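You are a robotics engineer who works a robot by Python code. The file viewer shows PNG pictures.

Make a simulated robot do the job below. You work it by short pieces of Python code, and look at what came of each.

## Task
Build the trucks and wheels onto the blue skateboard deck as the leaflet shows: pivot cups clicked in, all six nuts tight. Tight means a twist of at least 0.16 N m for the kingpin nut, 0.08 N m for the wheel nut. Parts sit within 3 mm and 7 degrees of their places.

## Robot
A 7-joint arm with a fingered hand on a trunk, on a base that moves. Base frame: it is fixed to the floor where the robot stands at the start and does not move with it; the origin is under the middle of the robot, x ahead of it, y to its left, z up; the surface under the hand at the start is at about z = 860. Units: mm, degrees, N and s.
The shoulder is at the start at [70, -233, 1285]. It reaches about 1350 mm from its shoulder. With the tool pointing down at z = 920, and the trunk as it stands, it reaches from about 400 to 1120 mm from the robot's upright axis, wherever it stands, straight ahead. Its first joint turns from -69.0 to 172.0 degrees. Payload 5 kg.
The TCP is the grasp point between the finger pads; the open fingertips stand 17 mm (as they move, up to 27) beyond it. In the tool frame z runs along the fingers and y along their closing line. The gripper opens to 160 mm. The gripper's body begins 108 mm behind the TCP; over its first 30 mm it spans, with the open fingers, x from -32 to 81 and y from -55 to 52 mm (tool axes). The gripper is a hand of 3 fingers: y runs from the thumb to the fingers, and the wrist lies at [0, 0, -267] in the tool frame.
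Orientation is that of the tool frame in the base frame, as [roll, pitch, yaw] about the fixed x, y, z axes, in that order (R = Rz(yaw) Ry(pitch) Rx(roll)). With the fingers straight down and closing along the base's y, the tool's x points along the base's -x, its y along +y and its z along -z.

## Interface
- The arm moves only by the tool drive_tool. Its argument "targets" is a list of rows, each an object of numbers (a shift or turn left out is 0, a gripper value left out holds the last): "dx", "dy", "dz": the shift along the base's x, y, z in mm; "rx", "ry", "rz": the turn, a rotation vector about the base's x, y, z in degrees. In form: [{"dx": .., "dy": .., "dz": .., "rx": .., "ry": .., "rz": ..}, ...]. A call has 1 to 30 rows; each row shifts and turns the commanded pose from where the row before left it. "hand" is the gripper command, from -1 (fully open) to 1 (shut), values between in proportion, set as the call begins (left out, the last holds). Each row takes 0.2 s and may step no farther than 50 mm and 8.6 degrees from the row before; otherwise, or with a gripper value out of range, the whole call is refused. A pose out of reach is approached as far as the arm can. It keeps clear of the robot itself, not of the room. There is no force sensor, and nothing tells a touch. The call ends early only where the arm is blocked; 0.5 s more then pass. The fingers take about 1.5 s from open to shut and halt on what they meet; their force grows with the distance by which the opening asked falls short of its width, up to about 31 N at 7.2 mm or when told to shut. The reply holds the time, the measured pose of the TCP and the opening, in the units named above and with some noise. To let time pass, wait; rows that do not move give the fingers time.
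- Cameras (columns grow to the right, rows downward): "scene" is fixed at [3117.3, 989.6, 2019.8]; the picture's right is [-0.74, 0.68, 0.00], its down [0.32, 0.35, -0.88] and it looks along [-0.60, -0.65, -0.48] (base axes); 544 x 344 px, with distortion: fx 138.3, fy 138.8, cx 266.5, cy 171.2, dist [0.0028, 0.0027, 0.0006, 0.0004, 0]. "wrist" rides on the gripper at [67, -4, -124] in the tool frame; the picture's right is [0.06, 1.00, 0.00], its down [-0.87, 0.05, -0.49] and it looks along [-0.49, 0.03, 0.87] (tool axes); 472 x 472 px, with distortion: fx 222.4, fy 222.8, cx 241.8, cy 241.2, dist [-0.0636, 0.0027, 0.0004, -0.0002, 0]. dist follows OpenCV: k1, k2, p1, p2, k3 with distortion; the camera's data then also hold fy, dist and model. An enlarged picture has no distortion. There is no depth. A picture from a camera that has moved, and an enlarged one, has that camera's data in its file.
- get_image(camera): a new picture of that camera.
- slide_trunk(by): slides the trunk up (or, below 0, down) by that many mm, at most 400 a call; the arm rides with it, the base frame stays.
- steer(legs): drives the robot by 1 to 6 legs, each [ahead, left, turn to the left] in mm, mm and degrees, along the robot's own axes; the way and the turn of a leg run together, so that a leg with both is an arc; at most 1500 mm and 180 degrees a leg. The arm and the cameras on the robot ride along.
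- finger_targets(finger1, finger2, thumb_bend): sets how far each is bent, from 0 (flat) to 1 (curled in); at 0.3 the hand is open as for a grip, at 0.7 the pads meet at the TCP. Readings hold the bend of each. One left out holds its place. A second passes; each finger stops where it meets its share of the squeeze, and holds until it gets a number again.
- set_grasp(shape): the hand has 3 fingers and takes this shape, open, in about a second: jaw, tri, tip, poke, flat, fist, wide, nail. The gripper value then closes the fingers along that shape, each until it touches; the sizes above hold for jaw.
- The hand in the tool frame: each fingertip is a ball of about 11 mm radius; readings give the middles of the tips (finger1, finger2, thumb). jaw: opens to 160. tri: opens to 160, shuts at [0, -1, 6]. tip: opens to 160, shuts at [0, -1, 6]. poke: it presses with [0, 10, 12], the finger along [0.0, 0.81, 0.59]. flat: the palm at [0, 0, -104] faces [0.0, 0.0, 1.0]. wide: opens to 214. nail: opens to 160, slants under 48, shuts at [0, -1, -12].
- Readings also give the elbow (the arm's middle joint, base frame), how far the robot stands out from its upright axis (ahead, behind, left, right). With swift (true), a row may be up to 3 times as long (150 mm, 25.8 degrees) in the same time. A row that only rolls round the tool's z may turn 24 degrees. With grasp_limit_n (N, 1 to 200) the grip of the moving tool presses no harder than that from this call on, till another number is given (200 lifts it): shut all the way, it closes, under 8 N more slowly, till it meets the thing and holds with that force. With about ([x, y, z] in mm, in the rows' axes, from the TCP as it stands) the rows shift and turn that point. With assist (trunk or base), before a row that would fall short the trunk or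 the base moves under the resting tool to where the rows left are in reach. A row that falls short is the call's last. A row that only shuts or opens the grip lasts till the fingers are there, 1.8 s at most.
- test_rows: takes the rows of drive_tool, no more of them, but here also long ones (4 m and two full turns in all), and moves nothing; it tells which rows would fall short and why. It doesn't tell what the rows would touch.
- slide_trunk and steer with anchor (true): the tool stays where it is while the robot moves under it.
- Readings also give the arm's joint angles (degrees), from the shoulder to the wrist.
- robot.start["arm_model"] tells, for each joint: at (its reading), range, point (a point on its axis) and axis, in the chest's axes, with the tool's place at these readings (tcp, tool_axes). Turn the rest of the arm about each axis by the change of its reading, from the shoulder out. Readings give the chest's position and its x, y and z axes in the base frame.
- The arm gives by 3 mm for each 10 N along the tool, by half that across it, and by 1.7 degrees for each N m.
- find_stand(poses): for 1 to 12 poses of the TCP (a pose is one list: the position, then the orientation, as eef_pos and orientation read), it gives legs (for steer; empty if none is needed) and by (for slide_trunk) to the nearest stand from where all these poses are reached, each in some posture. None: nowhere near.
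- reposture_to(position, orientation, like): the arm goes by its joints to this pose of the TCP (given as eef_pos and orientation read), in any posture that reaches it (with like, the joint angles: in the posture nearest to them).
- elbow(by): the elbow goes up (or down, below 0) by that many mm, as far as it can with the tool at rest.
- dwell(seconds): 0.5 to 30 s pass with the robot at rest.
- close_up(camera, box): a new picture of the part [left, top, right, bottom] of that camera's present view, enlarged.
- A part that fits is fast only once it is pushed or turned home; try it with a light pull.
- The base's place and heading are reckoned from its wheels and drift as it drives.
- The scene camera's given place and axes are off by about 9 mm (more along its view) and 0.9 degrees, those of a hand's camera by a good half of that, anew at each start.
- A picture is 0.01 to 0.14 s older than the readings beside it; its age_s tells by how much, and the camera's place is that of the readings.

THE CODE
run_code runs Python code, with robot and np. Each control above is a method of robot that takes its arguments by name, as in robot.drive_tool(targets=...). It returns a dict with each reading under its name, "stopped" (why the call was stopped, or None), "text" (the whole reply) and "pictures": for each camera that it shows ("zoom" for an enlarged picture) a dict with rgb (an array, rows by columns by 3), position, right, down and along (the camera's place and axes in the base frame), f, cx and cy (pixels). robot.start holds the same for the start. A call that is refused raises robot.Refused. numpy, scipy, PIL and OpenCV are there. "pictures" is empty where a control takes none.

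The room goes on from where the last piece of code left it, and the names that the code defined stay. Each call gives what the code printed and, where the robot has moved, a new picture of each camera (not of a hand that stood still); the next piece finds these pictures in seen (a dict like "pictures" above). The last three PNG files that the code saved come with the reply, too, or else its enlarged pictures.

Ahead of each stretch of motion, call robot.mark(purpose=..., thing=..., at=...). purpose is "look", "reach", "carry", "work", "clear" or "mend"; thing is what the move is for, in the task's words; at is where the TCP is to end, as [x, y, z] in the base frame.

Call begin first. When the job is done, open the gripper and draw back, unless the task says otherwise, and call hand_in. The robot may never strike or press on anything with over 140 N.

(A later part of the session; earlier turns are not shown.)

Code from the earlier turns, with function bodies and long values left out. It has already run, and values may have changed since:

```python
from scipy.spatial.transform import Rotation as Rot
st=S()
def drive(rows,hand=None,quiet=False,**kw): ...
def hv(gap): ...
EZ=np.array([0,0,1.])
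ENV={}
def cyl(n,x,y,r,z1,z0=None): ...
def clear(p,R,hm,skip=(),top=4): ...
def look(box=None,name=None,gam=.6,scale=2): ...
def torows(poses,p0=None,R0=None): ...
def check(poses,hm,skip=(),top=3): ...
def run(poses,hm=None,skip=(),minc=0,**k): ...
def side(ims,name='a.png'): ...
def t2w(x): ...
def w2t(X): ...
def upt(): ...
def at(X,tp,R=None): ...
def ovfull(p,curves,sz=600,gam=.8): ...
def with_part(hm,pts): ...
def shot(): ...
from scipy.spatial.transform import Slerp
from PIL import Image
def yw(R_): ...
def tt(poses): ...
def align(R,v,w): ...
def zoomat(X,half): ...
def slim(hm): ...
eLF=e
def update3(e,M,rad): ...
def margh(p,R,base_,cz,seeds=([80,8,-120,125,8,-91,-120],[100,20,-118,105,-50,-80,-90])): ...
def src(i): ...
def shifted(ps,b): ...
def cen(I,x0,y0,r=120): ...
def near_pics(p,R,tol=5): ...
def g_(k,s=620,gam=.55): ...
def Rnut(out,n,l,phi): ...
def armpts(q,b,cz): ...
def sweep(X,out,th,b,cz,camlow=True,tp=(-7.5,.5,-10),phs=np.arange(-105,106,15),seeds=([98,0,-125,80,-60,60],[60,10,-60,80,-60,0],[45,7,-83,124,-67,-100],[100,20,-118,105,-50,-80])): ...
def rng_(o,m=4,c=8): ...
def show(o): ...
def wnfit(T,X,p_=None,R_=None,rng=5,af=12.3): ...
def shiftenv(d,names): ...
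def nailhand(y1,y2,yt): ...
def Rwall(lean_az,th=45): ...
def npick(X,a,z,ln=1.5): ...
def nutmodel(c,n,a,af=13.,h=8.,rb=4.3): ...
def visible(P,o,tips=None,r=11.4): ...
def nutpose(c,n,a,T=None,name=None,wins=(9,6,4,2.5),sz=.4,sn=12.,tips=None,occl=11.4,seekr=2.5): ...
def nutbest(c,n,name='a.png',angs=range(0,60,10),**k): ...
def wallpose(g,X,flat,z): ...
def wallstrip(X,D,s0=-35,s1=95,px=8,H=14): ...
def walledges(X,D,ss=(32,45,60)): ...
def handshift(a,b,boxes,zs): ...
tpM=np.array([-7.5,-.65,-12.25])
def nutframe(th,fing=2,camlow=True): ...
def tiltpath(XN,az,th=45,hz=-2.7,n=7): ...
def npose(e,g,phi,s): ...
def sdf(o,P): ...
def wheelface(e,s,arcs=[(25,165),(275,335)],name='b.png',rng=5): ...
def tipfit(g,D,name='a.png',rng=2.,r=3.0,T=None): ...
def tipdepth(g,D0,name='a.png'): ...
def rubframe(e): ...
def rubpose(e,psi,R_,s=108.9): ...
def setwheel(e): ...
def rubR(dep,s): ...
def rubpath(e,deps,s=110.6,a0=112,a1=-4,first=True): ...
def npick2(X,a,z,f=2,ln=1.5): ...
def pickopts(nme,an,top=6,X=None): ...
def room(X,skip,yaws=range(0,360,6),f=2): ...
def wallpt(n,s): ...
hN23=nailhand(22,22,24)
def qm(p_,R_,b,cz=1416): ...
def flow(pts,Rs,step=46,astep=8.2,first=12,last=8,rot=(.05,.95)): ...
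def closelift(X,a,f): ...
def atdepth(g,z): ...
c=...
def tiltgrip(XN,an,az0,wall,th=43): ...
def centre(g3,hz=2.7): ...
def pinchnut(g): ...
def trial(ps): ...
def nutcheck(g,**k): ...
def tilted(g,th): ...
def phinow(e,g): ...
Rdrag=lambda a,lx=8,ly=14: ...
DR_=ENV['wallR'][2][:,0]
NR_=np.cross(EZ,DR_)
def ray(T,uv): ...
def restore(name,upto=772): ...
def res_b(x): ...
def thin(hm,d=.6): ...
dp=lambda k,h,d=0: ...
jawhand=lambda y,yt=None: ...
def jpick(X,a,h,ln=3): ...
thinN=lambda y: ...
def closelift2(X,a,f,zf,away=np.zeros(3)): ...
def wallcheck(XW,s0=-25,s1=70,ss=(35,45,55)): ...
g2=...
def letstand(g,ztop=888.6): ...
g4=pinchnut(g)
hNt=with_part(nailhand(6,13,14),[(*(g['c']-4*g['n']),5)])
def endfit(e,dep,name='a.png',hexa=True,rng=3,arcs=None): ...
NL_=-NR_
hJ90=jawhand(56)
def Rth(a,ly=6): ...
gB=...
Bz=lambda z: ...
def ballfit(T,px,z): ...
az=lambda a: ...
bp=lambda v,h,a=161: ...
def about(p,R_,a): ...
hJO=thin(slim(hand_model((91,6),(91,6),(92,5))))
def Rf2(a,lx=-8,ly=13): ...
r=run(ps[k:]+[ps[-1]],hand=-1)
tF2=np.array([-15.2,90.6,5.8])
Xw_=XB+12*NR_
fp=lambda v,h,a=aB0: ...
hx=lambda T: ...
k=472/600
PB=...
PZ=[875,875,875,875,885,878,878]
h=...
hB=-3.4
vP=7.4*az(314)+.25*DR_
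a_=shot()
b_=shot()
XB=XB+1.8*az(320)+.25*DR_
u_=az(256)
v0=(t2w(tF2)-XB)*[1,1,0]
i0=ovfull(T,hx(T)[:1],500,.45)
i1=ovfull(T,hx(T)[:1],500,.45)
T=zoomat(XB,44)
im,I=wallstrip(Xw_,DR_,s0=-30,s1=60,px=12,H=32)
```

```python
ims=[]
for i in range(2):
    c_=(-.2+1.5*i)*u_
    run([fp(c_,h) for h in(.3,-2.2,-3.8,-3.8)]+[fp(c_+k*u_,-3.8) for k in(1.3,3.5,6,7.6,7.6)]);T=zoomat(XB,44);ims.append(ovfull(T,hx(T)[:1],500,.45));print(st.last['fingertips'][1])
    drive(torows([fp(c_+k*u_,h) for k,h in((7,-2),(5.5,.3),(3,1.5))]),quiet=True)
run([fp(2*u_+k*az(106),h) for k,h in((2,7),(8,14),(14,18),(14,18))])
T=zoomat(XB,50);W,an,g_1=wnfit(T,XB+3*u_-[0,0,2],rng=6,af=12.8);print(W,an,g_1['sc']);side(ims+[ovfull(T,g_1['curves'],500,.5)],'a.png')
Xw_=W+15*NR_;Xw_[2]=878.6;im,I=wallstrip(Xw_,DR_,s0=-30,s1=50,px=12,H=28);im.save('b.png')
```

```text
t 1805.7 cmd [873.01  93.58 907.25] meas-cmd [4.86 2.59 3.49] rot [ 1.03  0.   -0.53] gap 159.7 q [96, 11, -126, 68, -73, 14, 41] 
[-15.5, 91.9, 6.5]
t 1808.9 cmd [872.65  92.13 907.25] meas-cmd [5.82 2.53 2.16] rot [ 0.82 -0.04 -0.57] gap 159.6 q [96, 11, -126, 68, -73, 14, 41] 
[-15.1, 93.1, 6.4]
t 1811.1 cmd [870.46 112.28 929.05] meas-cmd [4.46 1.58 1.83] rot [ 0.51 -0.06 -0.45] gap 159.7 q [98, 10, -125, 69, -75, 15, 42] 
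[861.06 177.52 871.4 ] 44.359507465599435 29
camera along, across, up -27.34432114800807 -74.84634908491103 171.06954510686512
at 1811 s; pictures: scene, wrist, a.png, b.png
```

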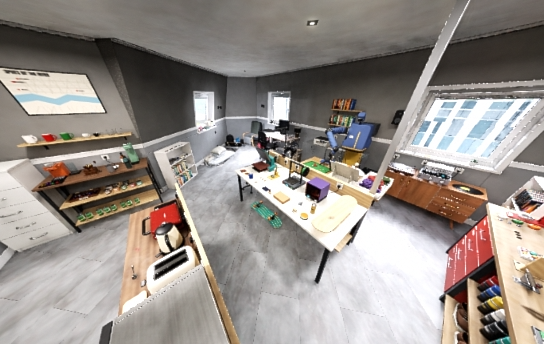

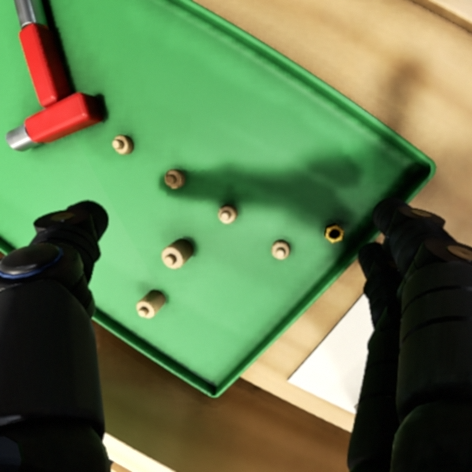

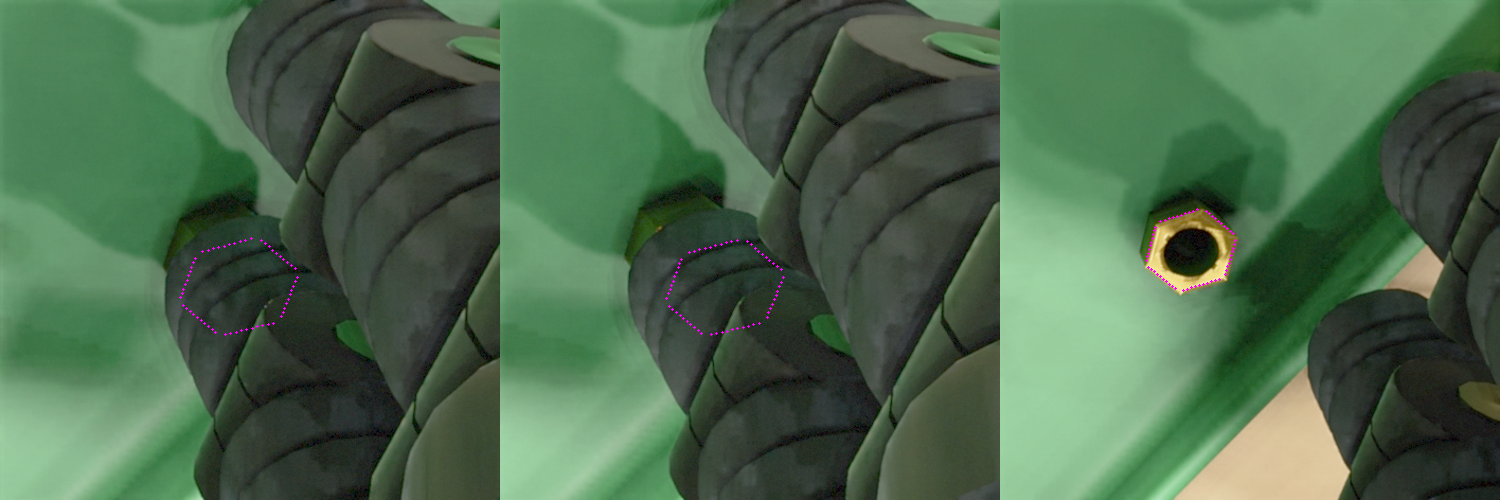

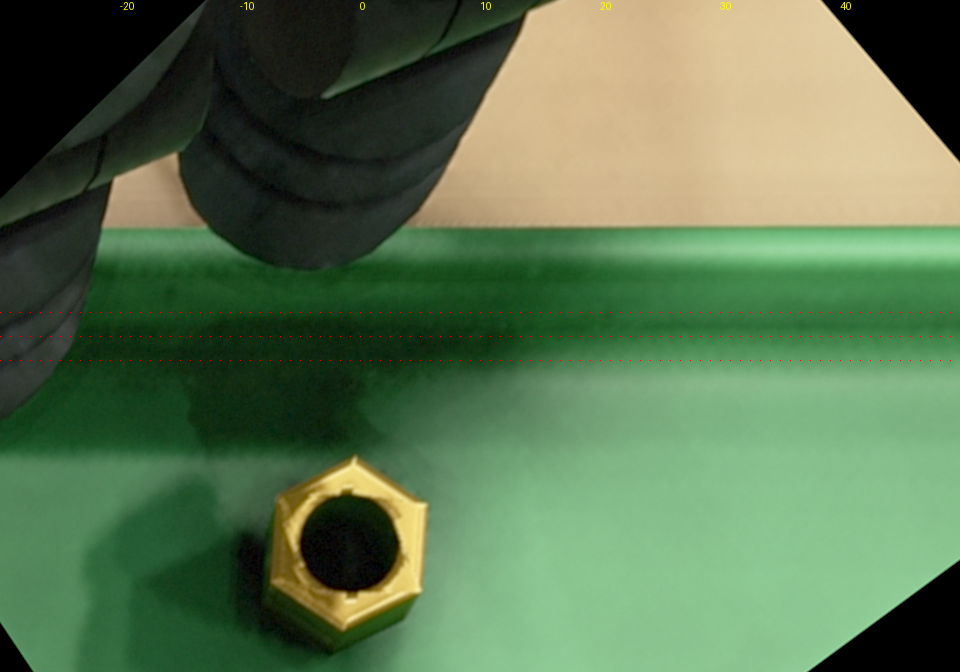

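```python
def thin(hm):
    n,P=hm;P=P.copy()
    for i,k in enumerate(n):
        if k in('f12','f22'): P[i,3]=min(P[i,3],10.5)
        if k=='th2': P[i,3]=12.
    return n,P
XB=W.copy();cyl('wnutB',XB[0],XB[1],6.6,865,871.4);o_=ENV['wallL'];ENV['wallL']=('box',o_[1]+((XB-o_[1])@NR_+22.9)*NR_,o_[2],o_[3])
Wp=W.copy();Wp[2]=874.3
for a in(84,88,92,96,100): print(a,[clear(*npick2(XB+.6*NL_,a,865.2,2),thinN(y),['wnutB','floor','bench'],3) for y in(17.5,)])
print('open at hover',clear(*npick2(XB,92,915,2),thin(nailhand(33,33,33)),[],2),clear(*npick2(XB,60,925,2),hJO,[],2),ENV['easel'])
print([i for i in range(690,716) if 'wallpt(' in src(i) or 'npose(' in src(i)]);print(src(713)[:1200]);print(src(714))
```

```text
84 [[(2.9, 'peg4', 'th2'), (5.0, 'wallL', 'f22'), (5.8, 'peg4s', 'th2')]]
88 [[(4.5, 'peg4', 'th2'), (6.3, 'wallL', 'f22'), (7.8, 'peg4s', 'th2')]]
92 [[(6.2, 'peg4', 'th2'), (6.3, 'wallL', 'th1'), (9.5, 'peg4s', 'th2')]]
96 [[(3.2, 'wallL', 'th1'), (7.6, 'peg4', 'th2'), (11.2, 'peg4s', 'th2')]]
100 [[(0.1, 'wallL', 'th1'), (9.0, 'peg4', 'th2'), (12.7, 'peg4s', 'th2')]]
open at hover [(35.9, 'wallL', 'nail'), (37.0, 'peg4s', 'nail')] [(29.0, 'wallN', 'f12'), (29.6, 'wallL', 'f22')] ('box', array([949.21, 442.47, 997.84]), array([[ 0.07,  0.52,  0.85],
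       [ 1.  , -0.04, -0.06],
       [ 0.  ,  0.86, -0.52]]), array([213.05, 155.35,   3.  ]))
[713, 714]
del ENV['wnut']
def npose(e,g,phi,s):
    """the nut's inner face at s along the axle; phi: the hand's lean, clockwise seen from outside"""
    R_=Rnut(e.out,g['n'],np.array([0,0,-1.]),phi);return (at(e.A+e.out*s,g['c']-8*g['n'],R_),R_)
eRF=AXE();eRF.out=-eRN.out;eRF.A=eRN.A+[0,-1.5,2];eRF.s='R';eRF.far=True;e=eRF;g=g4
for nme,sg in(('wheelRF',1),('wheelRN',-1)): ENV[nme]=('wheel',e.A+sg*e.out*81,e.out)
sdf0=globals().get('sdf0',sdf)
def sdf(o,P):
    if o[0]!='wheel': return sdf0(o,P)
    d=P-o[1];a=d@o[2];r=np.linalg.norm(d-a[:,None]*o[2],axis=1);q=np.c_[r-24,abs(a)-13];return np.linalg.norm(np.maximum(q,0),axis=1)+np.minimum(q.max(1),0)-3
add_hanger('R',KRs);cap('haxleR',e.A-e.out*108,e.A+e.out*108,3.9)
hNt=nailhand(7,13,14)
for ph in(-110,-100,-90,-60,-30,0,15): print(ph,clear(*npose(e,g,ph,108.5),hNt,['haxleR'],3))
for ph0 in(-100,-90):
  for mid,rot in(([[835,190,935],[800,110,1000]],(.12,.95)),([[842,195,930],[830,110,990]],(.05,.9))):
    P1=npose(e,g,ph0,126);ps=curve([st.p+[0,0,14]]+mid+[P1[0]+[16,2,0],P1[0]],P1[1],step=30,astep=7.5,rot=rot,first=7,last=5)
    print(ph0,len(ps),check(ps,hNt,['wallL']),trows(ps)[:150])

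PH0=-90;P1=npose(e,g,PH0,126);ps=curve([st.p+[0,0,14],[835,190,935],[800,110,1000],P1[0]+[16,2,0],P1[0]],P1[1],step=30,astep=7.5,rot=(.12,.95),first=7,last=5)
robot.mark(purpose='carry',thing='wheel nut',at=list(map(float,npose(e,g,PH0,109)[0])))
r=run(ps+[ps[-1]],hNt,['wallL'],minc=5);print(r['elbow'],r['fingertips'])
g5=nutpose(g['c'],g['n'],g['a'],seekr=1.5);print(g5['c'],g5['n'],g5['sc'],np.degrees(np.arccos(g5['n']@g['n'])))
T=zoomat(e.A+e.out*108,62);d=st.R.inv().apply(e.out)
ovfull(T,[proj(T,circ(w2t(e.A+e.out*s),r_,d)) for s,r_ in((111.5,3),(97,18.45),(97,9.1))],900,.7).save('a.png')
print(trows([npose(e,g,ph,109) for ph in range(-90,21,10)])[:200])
at 1811 s; pictures: none, as the robot has not moved
```

```python
aB=93;Xp=XB+.5*NL_;P1=npick2(Xp,aB,905,2);robot.mark(purpose='reach',thing='wheel nut',at=list(map(float,npick2(Xp,aB,862,2)[0])))
ps=flow([(st.p+P1[0])/2+[0,0,12],P1[0]],[P1[1]],step=20,astep=8.2,first=7,last=6,rot=(0,1));print(len(ps),check(ps[:4],hJO,[],2),check(ps[4:],hJ90,[],2))
r=run(ps,hand=hv(13));print(r['fingertips']);assert r['fingertips'][2][1]>-21 and r['fingertips'][2][2]<-10
r=run([npick2(Xp,aB,z,2) for z in(895,884,877,874,874)]);print(r['fingertips'])
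T=zoomat(XB,40);W,an,g_1=wnfit(T,XB,rng=4,af=12.8);print(W,an,g_1['sc'],(W-XB)@np.c_[DR_,NL_]);ovfull(T,g_1['curves'],700,.6).save('a.png')
gB=nutbest(w2t(W),upt(),seekr=2)
for i in range(3): gB=nutpose(gB['c'],upt(),gB['a'],T=gB['T'],sz=3,seekr=0,wins=(7,4,2.5),sn=.3)
print('by size',t2w(gB['c']),gB['sc'],gB['res'])
```

```text
10 [(9.7, 'wallL', 'f22', 0), (23.3, 'wallN', 'f12', 3)] [(11.0, 'wallL', 'th2', 5), (17.9, 'wallN', 'f22', 5)]
t 1813.6 cmd [861.02 169.52 903.31] meas-cmd [5.65 1.22 1.3 ] rot [ 0.41  0.45 -0.5 ] gap 21.4 q [98, 14, -126, 76, -59, 17, -29] 
[[15.0, 17.6, -11.1], [-14.5, 18.4, -12.3], [-0.3, -28.1, -12.8]]
Traceback (most recent call last):
  File "code819", line 3, in <module>
    r=run(ps,hand=hv(13));print(r['fingertips']);assert r['fingertips'][2][1]>-21 and r['fingertips'][2][2]<-10
                                                        ^^^^^^^^^^^^^^^^^^^^^^^^^^^^^^^^^^^^^^^^^^^^^^^^^^^^^^^
AssertionError
at 1814 s; pictures: scene, wrist
```

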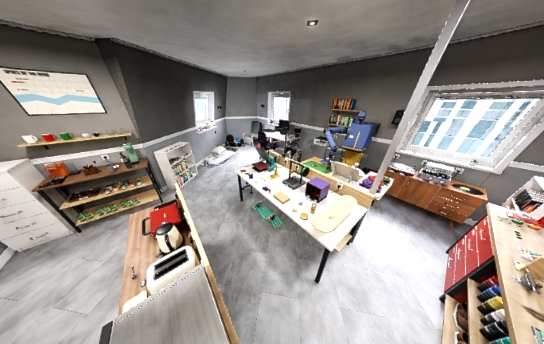

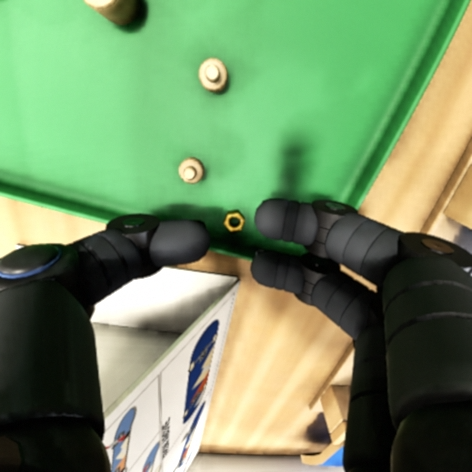

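```python
r=run([npick2(Xp,aB,z,2) for z in(899,893,887)]);print(r['fingertips']);assert r['fingertips'][2][1]>-21
r=run([npick2(Xp,aB,z,2) for z in(881,876,874,874)]);print(r['fingertips'])
T=zoomat(XB,40);W,an,g_1=wnfit(T,XB,rng=4,af=12.8);print(W,an,g_1['sc'],(W-XB)@np.c_[DR_,NL_]);ovfull(T,g_1['curves'],700,.6).save('a.png')
gB=nutbest(w2t(W),upt(),seekr=2)
for i in range(3): gB=nutpose(gB['c'],upt(),gB['a'],T=gB['T'],sz=3,seekr=0,wins=(7,4,2.5),sn=.3)
print('by size',t2w(gB['c']),gB['sc'],gB['res'])
```

```text
t 1814.8 cmd [861.02 169.52 885.31] meas-cmd [5.17 2.95 3.37] rot [ 0.39  0.47 -0.4 ] gap 13.8 q [97, 14, -126, 75, -58, 16, -29] 
[[14.8, 17.3, -12.4], [-15.5, 17.2, -12.0], [0.1, -19.6, -12.9]]
t 1815.7 cmd [861.02 169.52 872.31] meas-cmd [3.48 1.82 1.57] rot [ 0.32  0.37 -0.47] gap 13.8 q [96, 13, -126, 74, -58, 16, -30] 
[[14.8, 17.3, -12.4], [-15.5, 17.2, -12.0], [0.1, -19.6, -12.9]]
[862.54 178.46 871.4 ] 45.52197919038616 31 [ 1.27 -1.2 ]
nut [-7.55 -2.34 -1.39] [ 0.01  0.03 -1.  ] world axis [-0.01 -0.01  1.  ] fit 125 / 141 0.21
by size [862.99 177.17 873.66] 124 0.2102851410566986
at 1816 s; pictures: scene, wrist, a.png
```

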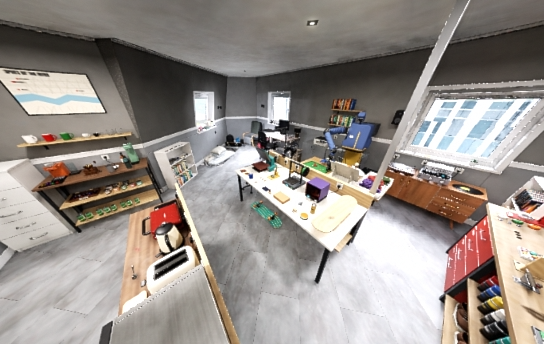

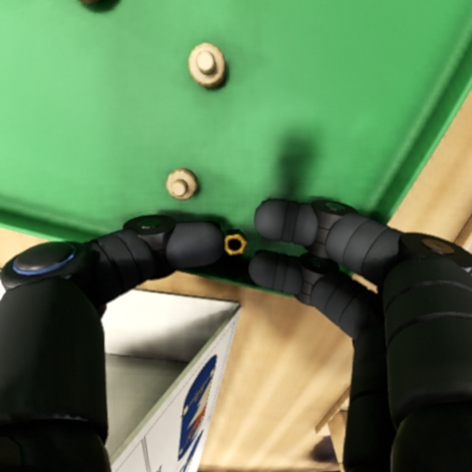

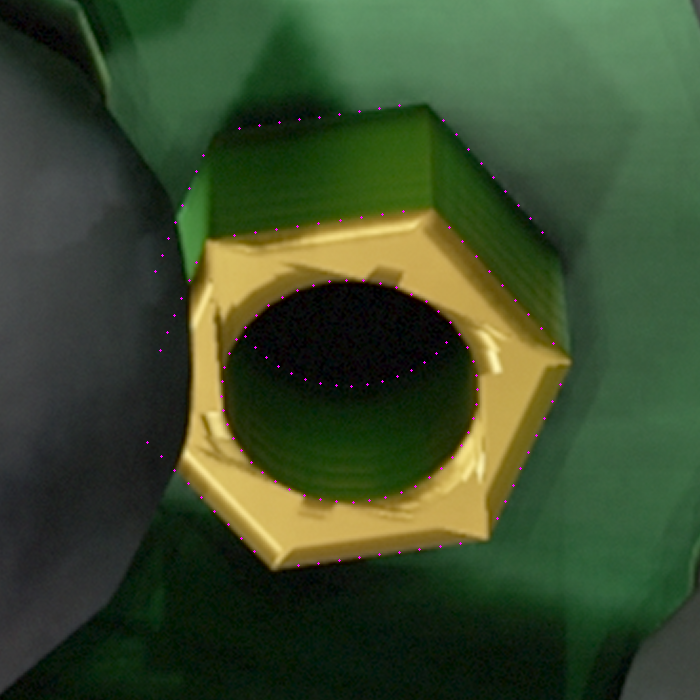

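```python
XWn,DWn=wallpt('wallL',-122);XWn[2]=879.1;print(XWn,DWn)
gN=closelift2(np.array([862.64,178.1,871.9]),96,2,-2.5,3*NL_)
e=eLF;gq=dict(g4);print(eLF.A,eLF.out)
for ph in(-100,-90,-75,-60,-40,-20,0): print(ph,clear(*npose(e,gq,ph,102),hNt,['haxleL','wheelLF'],2),clear(*npose(e,gq,ph,127),hNt,['haxleL','wheelLF'],1))
```

```text
[821.98 208.36 879.1 ] [ 0.98 -0.19  0.  ]
[[14.8, 17.3, -12.4], [-15.5, 17.2, -12.0], [0.1, -17.8, -14.3]] [4.67 3.1  4.45]
[[14.5, 8.8, -13.6], [-15.2, 12.5, -12.4], [0.2, -15.9, -14.4]] [4.88 3.39 4.75]
[[14.5, 8.8, -13.6], [-14.1, 13.6, -10.7], [0.1, -15.0, -14.3]] 1819.4
nut [ -6.27  -0.43 -11.8 ] [-0.    0.02 -1.  ] world axis [0. 0. 1.] fit 88 / 98 0.36
flats - yaw 6.188023619954521
[614.13 491.06 991.65] [ 1.   -0.03  0.01]
-100 [(-24.1, 'easel', 'wrist'), (19.9, 'deck', 'f21')] [(-38.6, 'easel', 'wrist')]
-90 [(-8.1, 'easel', 'wrist'), (18.7, 'deck', 'f21')] [(-29.3, 'easel', 'wrist')]
-75 [(16.1, 'easel', 'wrist'), (18.3, 'deck', 'f21')] [(-5.2, 'easel', 'wrist')]
-60 [(19.5, 'deck', 'f21'), (30.3, 'hmidL', 'nail')] [(17.6, 'easel', 'wrist')]
-40 [(23.8, 'deck', 'f21'), (30.2, 'hmidL', 'nail')] [(42.9, 'deck', 'f22')]
-20 [(30.2, 'hmidL', 'nail'), (31.4, 'deck', 'f21')] [(47.2, 'deck', 'f22')]
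0 [(30.2, 'hmidL', 'nail'), (34.2, 'deck', 'f12')] [(49.8, 'deck', 'nail')]
at 1819 s; pictures: scene, wrist, b.png, a.png
```

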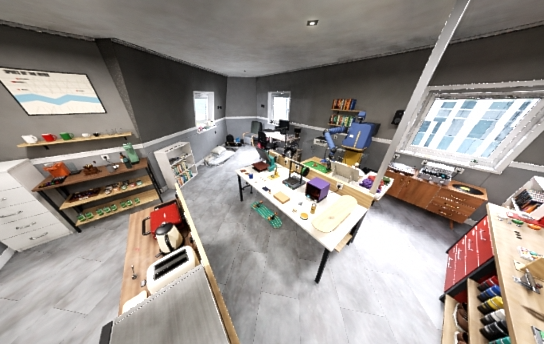

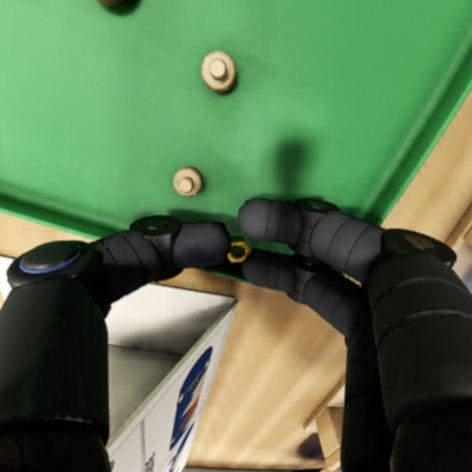

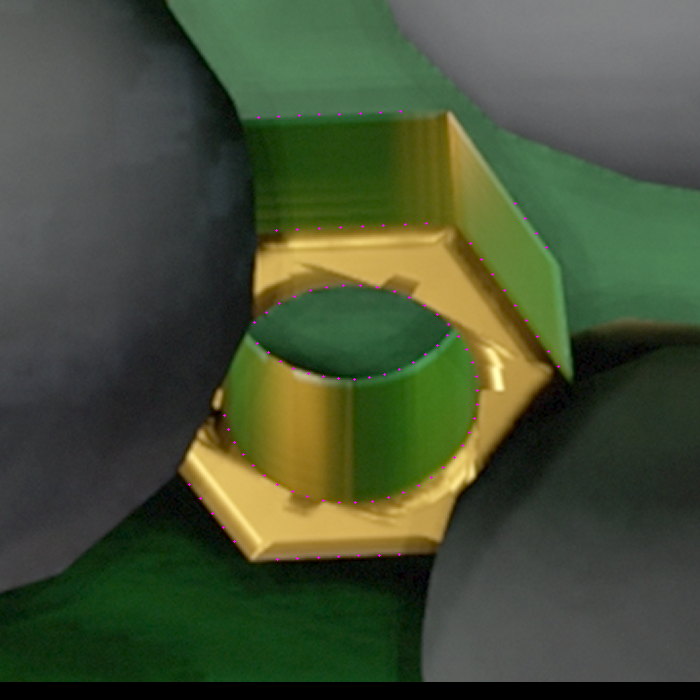

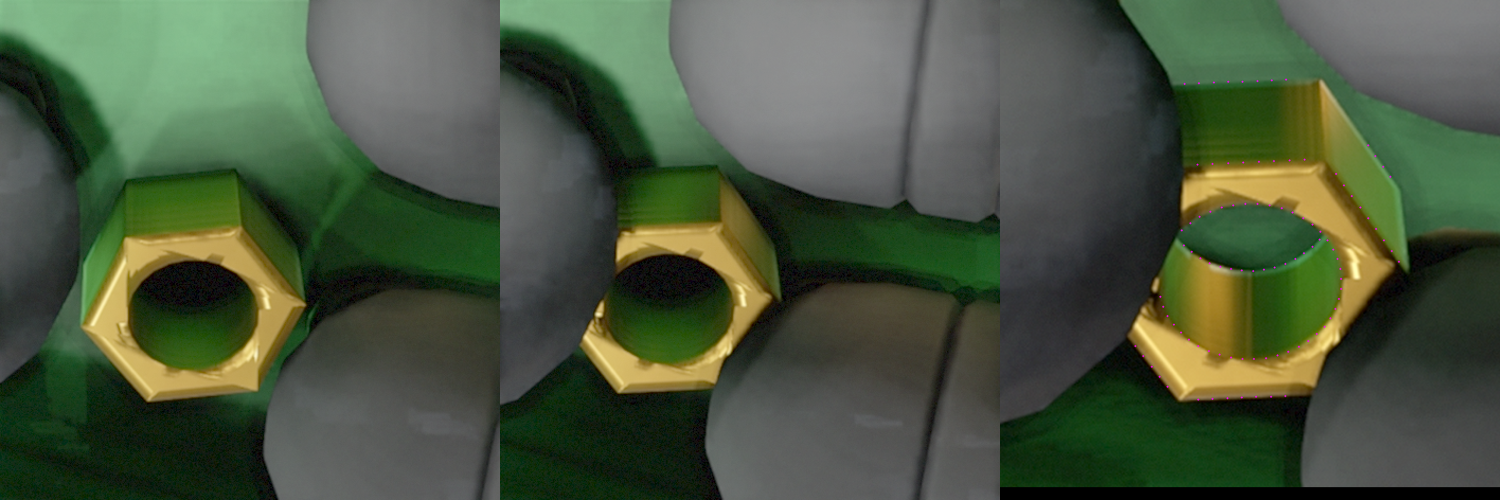

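```python
gN=atdepth(gN,-9.7);del ENV['wnutB'];b0=[-23,241,0]
for wall,s_,lean_ in(('wallL',-122,169),('wallN',170,259),('wallN',170,79),('wallL',-122,349)):
    X,_=wallpt(wall,s_);R_=Rwall(lean_,43);p_=at(X+[0,0,5],tpM,R_);print(wall,s_,lean_,X.round(),[qm(p_,R_,b) for b in(b0,[85,250,0])],clear(p_,R_,thinN(23),[wall],2))
for b in([-23,241,0],[40,241,0],[100,241,0],[100,330,0],[100,160,0]):
    print(b,[(ph,qm(*npose(e,gq,ph,s),b)) for ph,s in((-62,125),(-62,102),(-25,102))])
```

```text
wallL -122 169 [822. 208. 882.] [(26, [37, 20, -64, 100, 38, -89, 97]), (18, [42, 29, -80, 113, 35, -97, 116])] [(5.9, 'bench', 'th1'), (9.1, 'floor', 'nail')]
wallN 170 259 [774. 158. 882.] [(37, [56, 45, -72, 97, -47, -1, 113]), (33, [50, 52, -72, 111, -44, -7, 116])] [(-18.4, 'brack', 'th0'), (-9.5, 'deck', 'th0')]
wallN 170 79 [774. 158. 882.] [None, (1, [99, -10, -146, 84, -78, 26, -26])] [(-0.6, 'deck', 'f20'), (0.7, 'floor', 'th1')]
wallL -122 349 [822. 208. 882.] [None, (13, [92, 9, -134, 67, -63, 60, 38])] [(-0.6, 'easel', 'palm'), (0.7, 'floor', 'th1')]
[-23, 241, 0] [(-62, (20, [84, 3, -127, 56, 13, 77, -126])), (-62, (21, [85, 5, -126, 61, 8, 74, -130])), (-25, (11, [96, -8, -136, 57, -23, 76, -129]))]
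[40, 241, 0] [(-62, (23, [86, 7, -124, 69, 1, 68, -136])), (-62, (25, [86, 9, -122, 73, -6, 66, -141])), (-25, (20, [95, -3, -127, 68, -37, 66, -137]))]
[100, 241, 0] [(-62, (26, [86, 11, -121, 79, -7, 61, -142])), (-62, (27, [86, 12, -120, 82, -9, 58, -143])), (-25, (24, [94, 1, -120, 78, -43, 57, -137]))]
[100, 330, 0] [(-62, (23, [88, 18, -124, 84, -8, 63, -145])), (-62, (25, [88, 19, -122, 87, -10, 60, -147])), (-25, (26, [95, 9, -121, 84, -45, 56, -141]))]
[100, 160, 0] [(-62, (27, [84, 4, -119, 73, -6, 61, -138])), (-62, (28, [84, 5, -117, 76, -9, 58, -141])), (-25, (16, [93, -7, -120, 70, -41, 60, -133]))]
at 1819 s; pictures: none, as the robot has not moved
```

```python
XW,WD_=XWn.copy(),DWn.copy();WN_=np.cross(EZ,WD_);FL=78.
R_s=st.R;st.R=Rot.from_euler('z',95,degrees=True)*R_s
try: P1=wallpose(gN,XW,FL,5)
finally: st.R=R_s
hNn=with_part(thin(nailhand(8,13,15)),[(*(gN['c']-4*gN['n']),6)]);print(yw(P1[1]))
ps=flow([st.p+[-8,0,14],P1[0]+[8,-8,11],P1[0]],[P1[1]],step=20,astep=8.2,first=8,last=3,rot=(.05,.92))
Rt=Rwall(FL+90,43);sl=Slerp([0,1],Rot.concatenate([P1[1],Rt]));print(tt(ps+[(at(XW+[0,0,5],tpM,sl(u)),sl(u)) for u in np.linspace(0,1,8)[1:]])[:200])
run(ps+[ps[-1]],hNn,['floor','bench'],minc=1)
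wallcheck(XW);g2=nutpose(gN['c'],gN['n'],gN['a'],sz=.05,name='b.png');print(g2['c'],g2['sc'],'underside - wall',(t2w(g2['c']-8*g2['n'])-XW)@np.c_[WD_,WN_,EZ]);a_=shot();Image.fromarray(a_['T']['rgb']).save('c.png')
```

```text
191.8119836935283
every row is in reach
fingertips at the last pose, as now bent (base frame): [[844.0, 209.0, 902.0], [823.0, 195.0, 885.0], [829.0, 226.0, 885.0]]
clear [(-3.7, 'easel', 'th0', 5), (0.6, 'wallL', 'part', 12), (15.2, 'peg4s', 'th2', 0)] 14
Traceback (most recent call last):
  File "code823", line 8, in <module>
    run(ps+[ps[-1]],hNn,['floor','bench'],minc=1)
    ~~~^^^^^^^^^^^^^^^^^^^^^^^^^^^^^^^^^^^^^^^^^^
  File "code42", line 36, in run
    if c[0][0]<minc: raise Exception('too close')
                     ^^^^^^^^^^^^^^^^^^^^^^^^^^^^
Exception: too close
at 1819 s; pictures: scene, wrist
```

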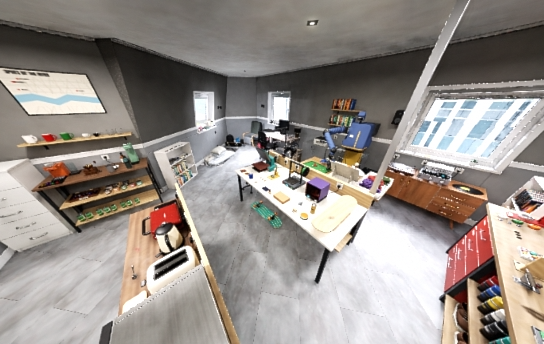

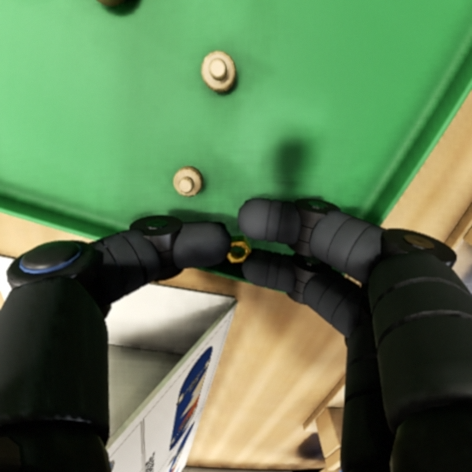

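```python
ps=flow([st.p+[-14,-5,12],P1[0]+[2,-24,16],P1[0]+[0,-4,4],P1[0]],[P1[1]],step=20,astep=8.2,first=8,last=3,rot=(.08,.9))
c=check(ps,hNn,['floor','bench','wallL'],2);print(c);assert c[0][0]>8
run(ps+[ps[-1]],hNn,['floor','bench'],minc=0)
wallcheck(XW);g2=nutpose(gN['c'],gN['n'],gN['a'],sz=.05,name='b.png');print(g2['c'],g2['sc'],'underside - wall',(t2w(g2['c']-8*g2['n'])-XW)@np.c_[WD_,WN_,EZ]);a_=shot();Image.fromarray(a_['T']['rgb']).save('c.png')
```

```text
[(7.5, 'easel', 'th0', 5), (13.8, 'peg4s', 'th2', 0)]
Traceback (most recent call last):
  File "code824", line 2, in <module>
    c=check(ps,hNn,['floor','bench','wallL'],2);print(c);assert c[0][0]>8
                                                                ^^^^^^^^^
AssertionError
at 1819 s; pictures: none, as the robot has not moved
```

```python
ps=flow([st.p+[-16,-6,12],P1[0]+[-4,-26,16],P1[0]+[-1,-5,5],P1[0]],[P1[1]],step=20,astep=8.2,first=8,last=3,rot=(.2,.92))
c=check(ps,hNn,['floor','bench','wallL'],2);print(c);assert c[0][0]>9
run(ps+[ps[-1]],hNn,['floor','bench'],minc=0)
wallcheck(XW);g2=nutpose(gN['c'],gN['n'],gN['a'],sz=.05,name='b.png');print(g2['c'],g2['sc'],'underside - wall',(t2w(g2['c']-8*g2['n'])-XW)@np.c_[WD_,WN_,EZ]);a_=shot();Image.fromarray(a_['T']['rgb']).save('c.png')
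```

```text
[(11.7, 'easel', 'th0', 5), (13.8, 'peg4s', 'th2', 0)]
clear [(0.6, 'wallL', 'part', 13), (11.7, 'easel', 'th0', 5), (13.8, 'peg4s', 'th2', 0)] 15
t 1822.8 cmd [829.52 209.31 882.41] meas-cmd [2.99 2.54 2.23] rot [-0.46  0.04 -0.69] gap 3.4 q [97, 12, -125, 80, -59, 11, -122] 
camera along, across, up 59.49219127482168 29.974348631190853 119.29310584285952
35 [(7.67, 0.013), (6.33, 0.011), (3.75, 0.021), (2.83, 0.025), (1.67, 0.016), (1.25, 0.01), (0.0, 0.036), (-0.67, 0.073), (-1.58, 0.011), (-2.67, 0.008), (-6.42, 0.014)]
45 [(7.67, 0.012), (6.5, 0.063), (3.75, 0.025), (3.0, 0.027), (1.67, 0.015), (0.0, 0.043), (-0.58, 0.023)]
55 [(3.92, 0.022), (2.75, 0.028), (1.67, 0.03), (-0.08, 0.035), (-0.58, 0.026)]
[ -6.12  -0.81 -11.59] 83 underside - wall [1.22 0.77 6.88]
at 1823 s; pictures: scene, wrist, a.png, b.png, c.png
```

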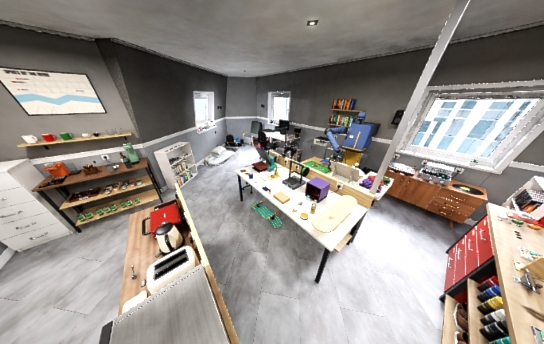

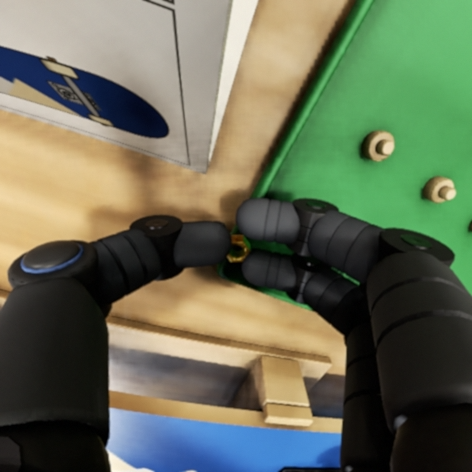

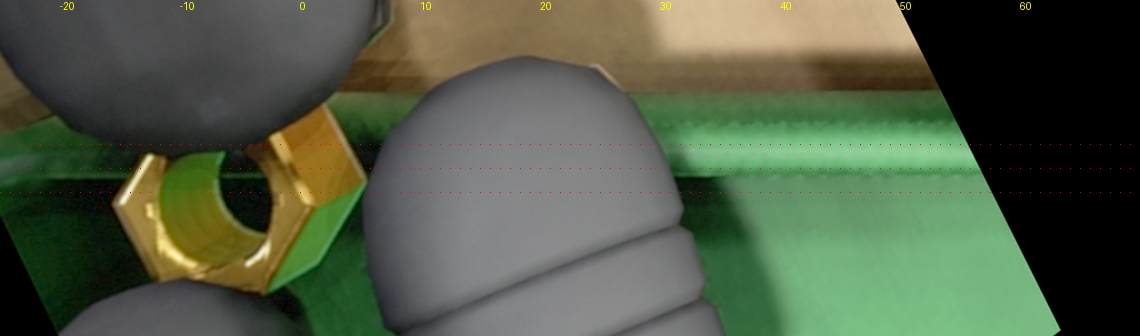

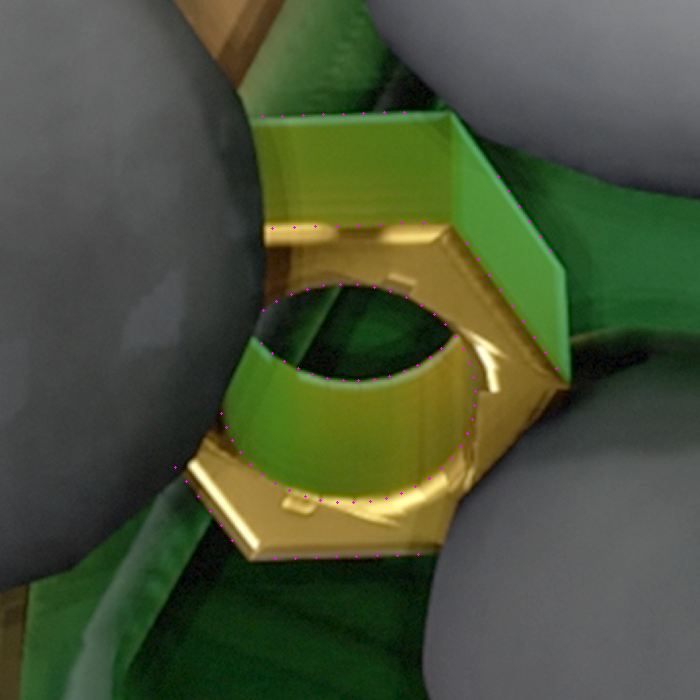

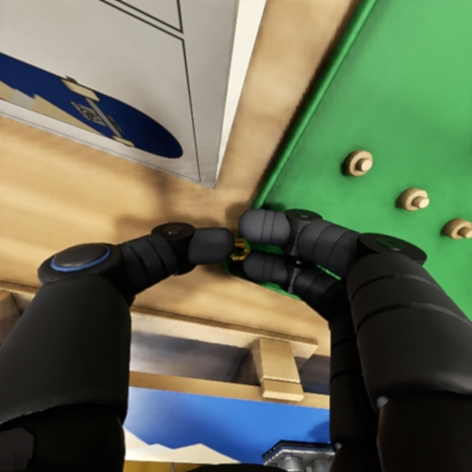

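```python
XW=XW+.95*WN_;o_=ENV['wallL'];ENV['wallL']=('box',o_[1]+1.4*WN_,o_[2],o_[3])
PB=[(60,75,140,150),(338,140,385,185),(395,180,440,222),(250,335,310,400),(165,130,230,190),(150,410,260,450)];PZ=[890,875,875,890,870,936]
drive(torows([wallpose(gN,XW,FL,z) for z in(3.5,2,2)]),quiet=True);look();a_=shot()
for z in(.4,-.7,-1.8,-2.9):
    drive(torows([wallpose(gN,XW,FL,z)]*2),quiet=True);look();b_=shot();hs=handshift(a_,b_,PB,PZ);lag=hs[2]-(b_['p']-a_['p'])[2]
    g2=nutpose(gN['c'],gN['n'],gN['a'],sz=.05,name='b.png');print(z,hs,round(lag,2),g2['c'].round(2),g2['n'].round(3),g2['sc'],(st.m-st.p).round(1))
    if lag>.55: break
wallcheck(XW);print('underside - wall',(t2w(g2['c']-8*g2['n'])-XW)@np.c_[WD_,WN_,EZ]);zW=z
```

```text
0.4 [-0.39 -0.07 -1.68] -0.08 [ -6.13  -0.81 -11.58] [ 0.01 -0.   -1.  ] 81 [3.1 2.5 3. ]
-0.7 [ 0.32 -0.18 -3.23] -0.53 [ -6.15  -0.71 -11.71] [ 0.01  0.01 -1.  ] 90 [3.6 2.3 3.7]
-1.8 [ 0.42  0.56 -5.76] -1.96 [-7.86 -0.51 -9.87] [ 0.02 -0.04 -1.  ] 57 [3.2 2.9 4. ]
-2.9 [ 0.76  1.97 -9.1 ] -4.2 [ -7.06  -0.51 -11.7 ] [ 0.03 -0.05 -1.  ] 55 [3.2 2.9 5.1]
camera along, across, up 59.49219127482179 29.974348631190846 111.39310584285954
35 [(6.83, 0.012), (2.83, 0.015), (2.08, 0.018), (0.17, 0.019), (-0.33, 0.022), (-1.0, 0.028), (-1.67, 0.089), (-2.83, 0.023), (-3.92, 0.012), (-5.67, 0.009), (-6.08, 0.01)]
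45 [(6.83, 0.015), (5.67, 0.072), (2.83, 0.024), (1.83, 0.028), (0.67, 0.014), (-0.25, 0.017), (-1.0, 0.042), (-1.58, 0.02)]
55 [(2.75, 0.021), (1.67, 0.026), (0.67, 0.026), (-1.08, 0.029), (-1.5, 0.033)]
underside - wall [ 0.41 -0.28 -0.87]
at 1825 s; pictures: scene, wrist, b.png, a.png
```

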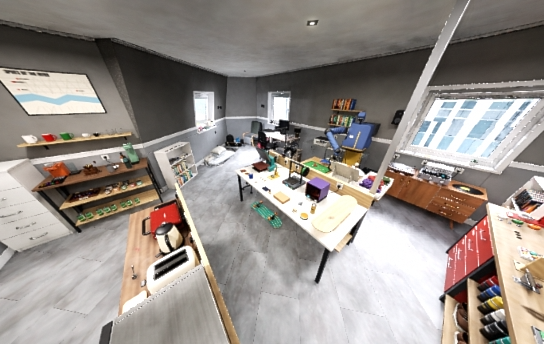

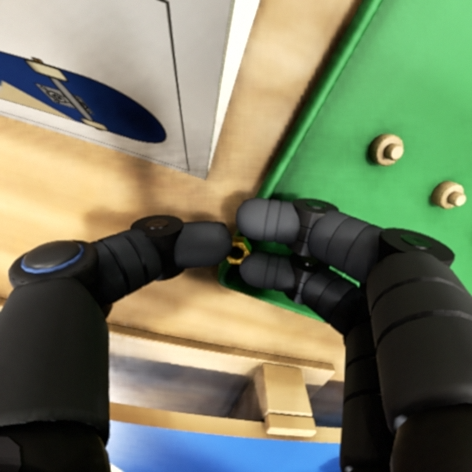

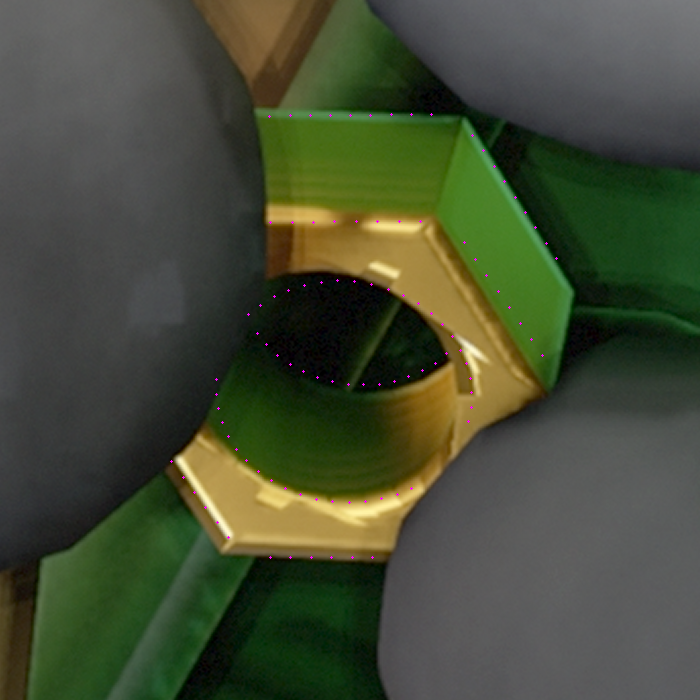

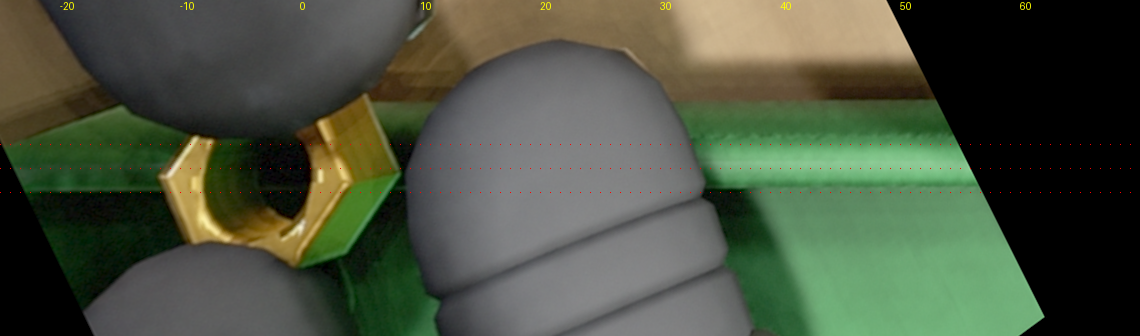

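```python
robot.mark(purpose='mend',thing='wheel nut',at=list(map(float,wallpose(gN,XW,FL,-1)[0])))
Rk_=st.R;run([(st.p+[0,0,k],st.R) for k in(1,1.8,1.8)]);print(st.last['fingertips'])
g2=nutbest(gN['c']+[0,0,-2],gN['n'],name='b.png');g2=nutpose(g2['c'],g2['n'],g2['a'],seekr=1,sn=10,sz=.3,name='b.png');print(g2['c'],st.R.apply(g2['n'])@np.c_[WD_,WN_,EZ],g2['sc'],g2['N'])
wallcheck(XW);U=t2w(g2['c']-8*g2['n']);print('underside - wall',(U-XW)@np.c_[WD_,WN_,EZ],'on the strip',(U-XW)@WN_-.265*(U-XW)[2])
```

```text
t 1826.2 cmd [829.7  210.24 876.31] meas-cmd [3.44 3.22 2.  ] rot [-0.35  0.13 -0.59] gap 2.7 q [96, 11, -126, 80, -59, 11, -122] 
[[15.4, 8.4, -13.6], [-14.9, 12.8, -12.4], [-0.2, -15.0, -12.7]]
nut [ -7.6   -0.33 -10.69] [ 0.06 -0.07 -0.99] world axis [0.04 0.11 0.99] fit 66 / 103 0.43
[ -7.7   -0.3  -10.58] [0.02 0.11 0.99] 65 105
camera along, across, up 59.49219127482179 29.974348631190846 113.1931058428595
35 [(6.92, 0.013), (5.67, 0.011), (2.83, 0.016), (1.92, 0.022), (0.75, 0.015), (-0.25, 0.025), (-0.92, 0.037), (-1.58, 0.108), (-3.33, 0.015), (-4.0, 0.013), (-5.42, 0.008), (-5.92, 0.01), (-6.5, 0.011), (-7.08, 0.01)]
45 [(6.92, 0.016), (5.83, 0.071), (2.83, 0.026), (1.92, 0.029), (0.75, 0.015), (-1.0, 0.048), (-1.5, 0.032)]
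55 [(1.33, 0.019), (0.75, 0.021), (-0.92, 0.012), (-1.5, 0.021), (-2.08, 0.015), (-3.08, 0.011)]
underside - wall [-0.22 -1.   -0.16] on the strip -0.9515749106299579
at 1826 s; pictures: scene, wrist, b.png, a.png
```

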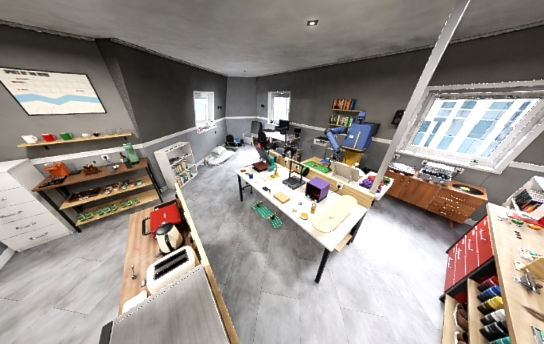

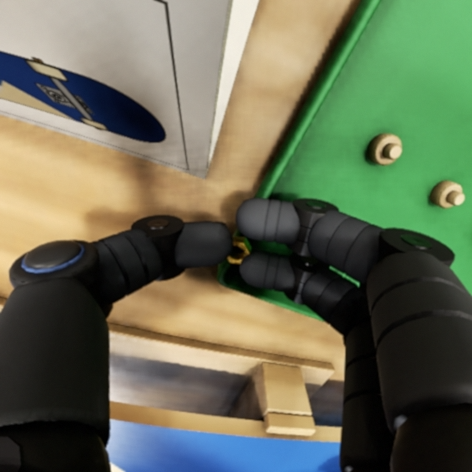

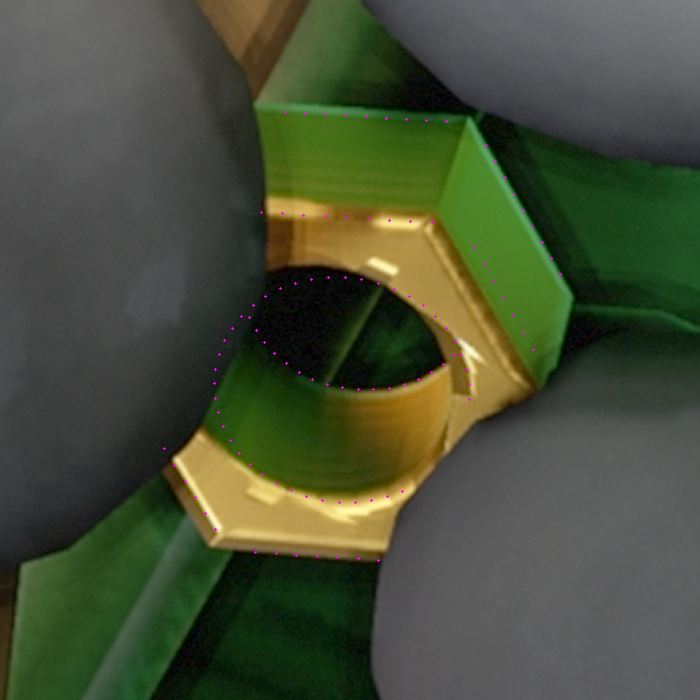

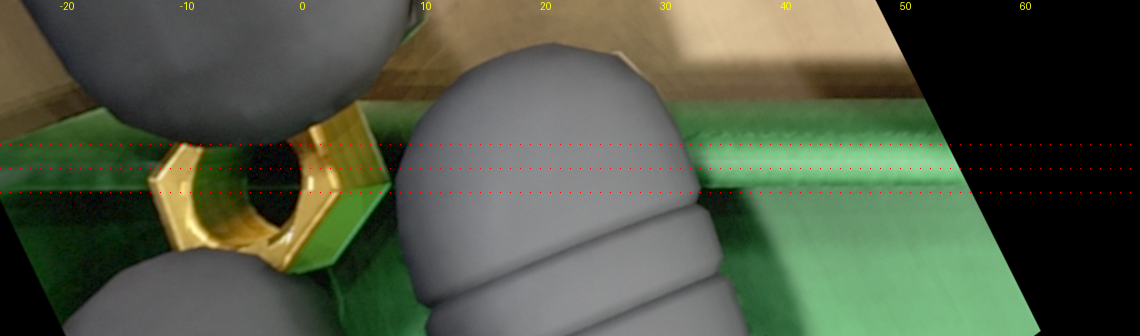

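```python
def nutwide(g,tl=(0,8,16),name='b.png'):
    T=g['T'];best=None;u=np.array([0,1.,0]);w=np.cross(g['n'],u);w/=np.linalg.norm(w);u=np.cross(w,g['n'])
    for a in(-16,-8,0,8,16):
        for b in(-8,0,8):
            Q=Rot.from_rotvec(w*a+u*b,degrees=True);n=Q.apply(g['n']);c=g['c']-4*g['n']+4*n
            try: h=nutpose(c,n,Q.apply(g['a']),T=T,seekr=1.5,sn=6,sz=.3)
            except Exception: continue
            if best is None or h['sc']>best['sc']: best=h
    return nutpose(best['c'],best['n'],best['a'],seekr=0,sn=6,sz=.3,name=name)
g2=nutwide(g2);print(g2['c'],g2['n'],st.R.apply(g2['n'])@np.c_[WD_,WN_,EZ],g2['sc'],g2['N']);U=t2w(g2['c']-8*g2['n']);print('underside - wall',(U-XW)@np.c_[WD_,WN_,EZ],'on the strip',(U-XW)@WN_-.265*(U-XW)[2])
```

```text
[ -6.1   -1.08 -12.72] [ 0.08 -0.15 -0.99] [0.01 0.19 0.98] 84 103
underside - wall [ 1.01 -0.23  2.04] on the strip -0.7695599215123382
at 1826 s; pictures: b.png
```

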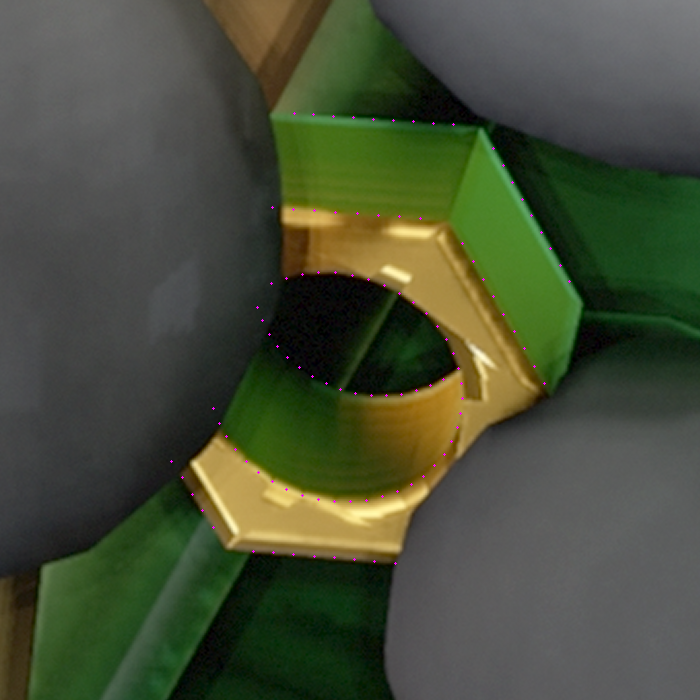

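```python
R1=align(st.R,g2['n'],EZ);sl=Slerp([0,1],Rot.concatenate([st.R,R1]));cb=g2['c']-8*g2['n'];U0=t2w(cb);U1=XW+1.*WD_+.7*WN_
ps=[(at(np.r_[(U0+(U1-U0)*u)[:2],XW[2]+z],cb,sl(u)),sl(u)) for u,z in((.1,3.2),(.55,3.8),(1,3),(1,1.9),(1,1.2),(1,1.2))];print(check(ps,hN23,['wallL'],2))
run(ps);g2=nutpose(g2['c'],g2['n'],g2['a'],seekr=1,sn=5,sz=.3,name='b.png');print(g2['c'],st.R.apply(g2['n'])@np.c_[WD_,WN_,EZ],g2['sc'],g2['N'])
wallcheck(XW);U=t2w(g2['c']-8*g2['n']);cam=t2w(np.array(g2['T']['position']))-XW;print('underside - wall',(U-XW)@np.c_[WD_,WN_,EZ],'on the strip',(U-XW)@WN_-cam@WN_/cam[2]*(U-XW)[2])
```

```text
[(5.5, 'floor', 'f22', 4), (10.7, 'bench', 'f22', 4)]
t 1827.5 cmd [830.06 211.99 876.08] meas-cmd [3.6  3.41 4.35] rot [-0.74  0.25 -0.6 ] gap 1.7 q [95, 18, -123, 84, -51, 8, -123] 
[ -6.52  -0.79 -10.37] [0.02 0.01 1.  ] 34 62
camera along, across, up 58.640549399484605 9.435926346600173 116.47164803908231
35 [(5.08, 0.038), (3.33, 0.009), (2.67, 0.031), (2.17, 0.021), (1.75, 0.026), (1.08, 0.022), (-0.08, 0.012), (-1.08, 0.03), (-2.33, 0.029), (-4.58, 0.009), (-6.33, 0.012), (-7.58, 0.021)]
45 [(5.0, 0.049), (3.83, 0.015), (3.33, 0.011), (2.75, 0.092), (1.83, 0.038), (1.08, 0.03), (-0.08, 0.014), (-1.67, 0.046), (-2.42, 0.018), (-4.33, 0.019)]
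55 [(1.83, 0.014), (0.92, 0.022), (-0.08, 0.024), (-1.75, 0.018), (-2.42, 0.025), (-2.92, 0.016), (-3.58, 0.016), (-4.33, 0.017)]
underside - wall [ 0.56  0.56 -1.19] on the strip 0.6551207373088727
at 1828 s; pictures: scene, wrist, b.png, a.png
```

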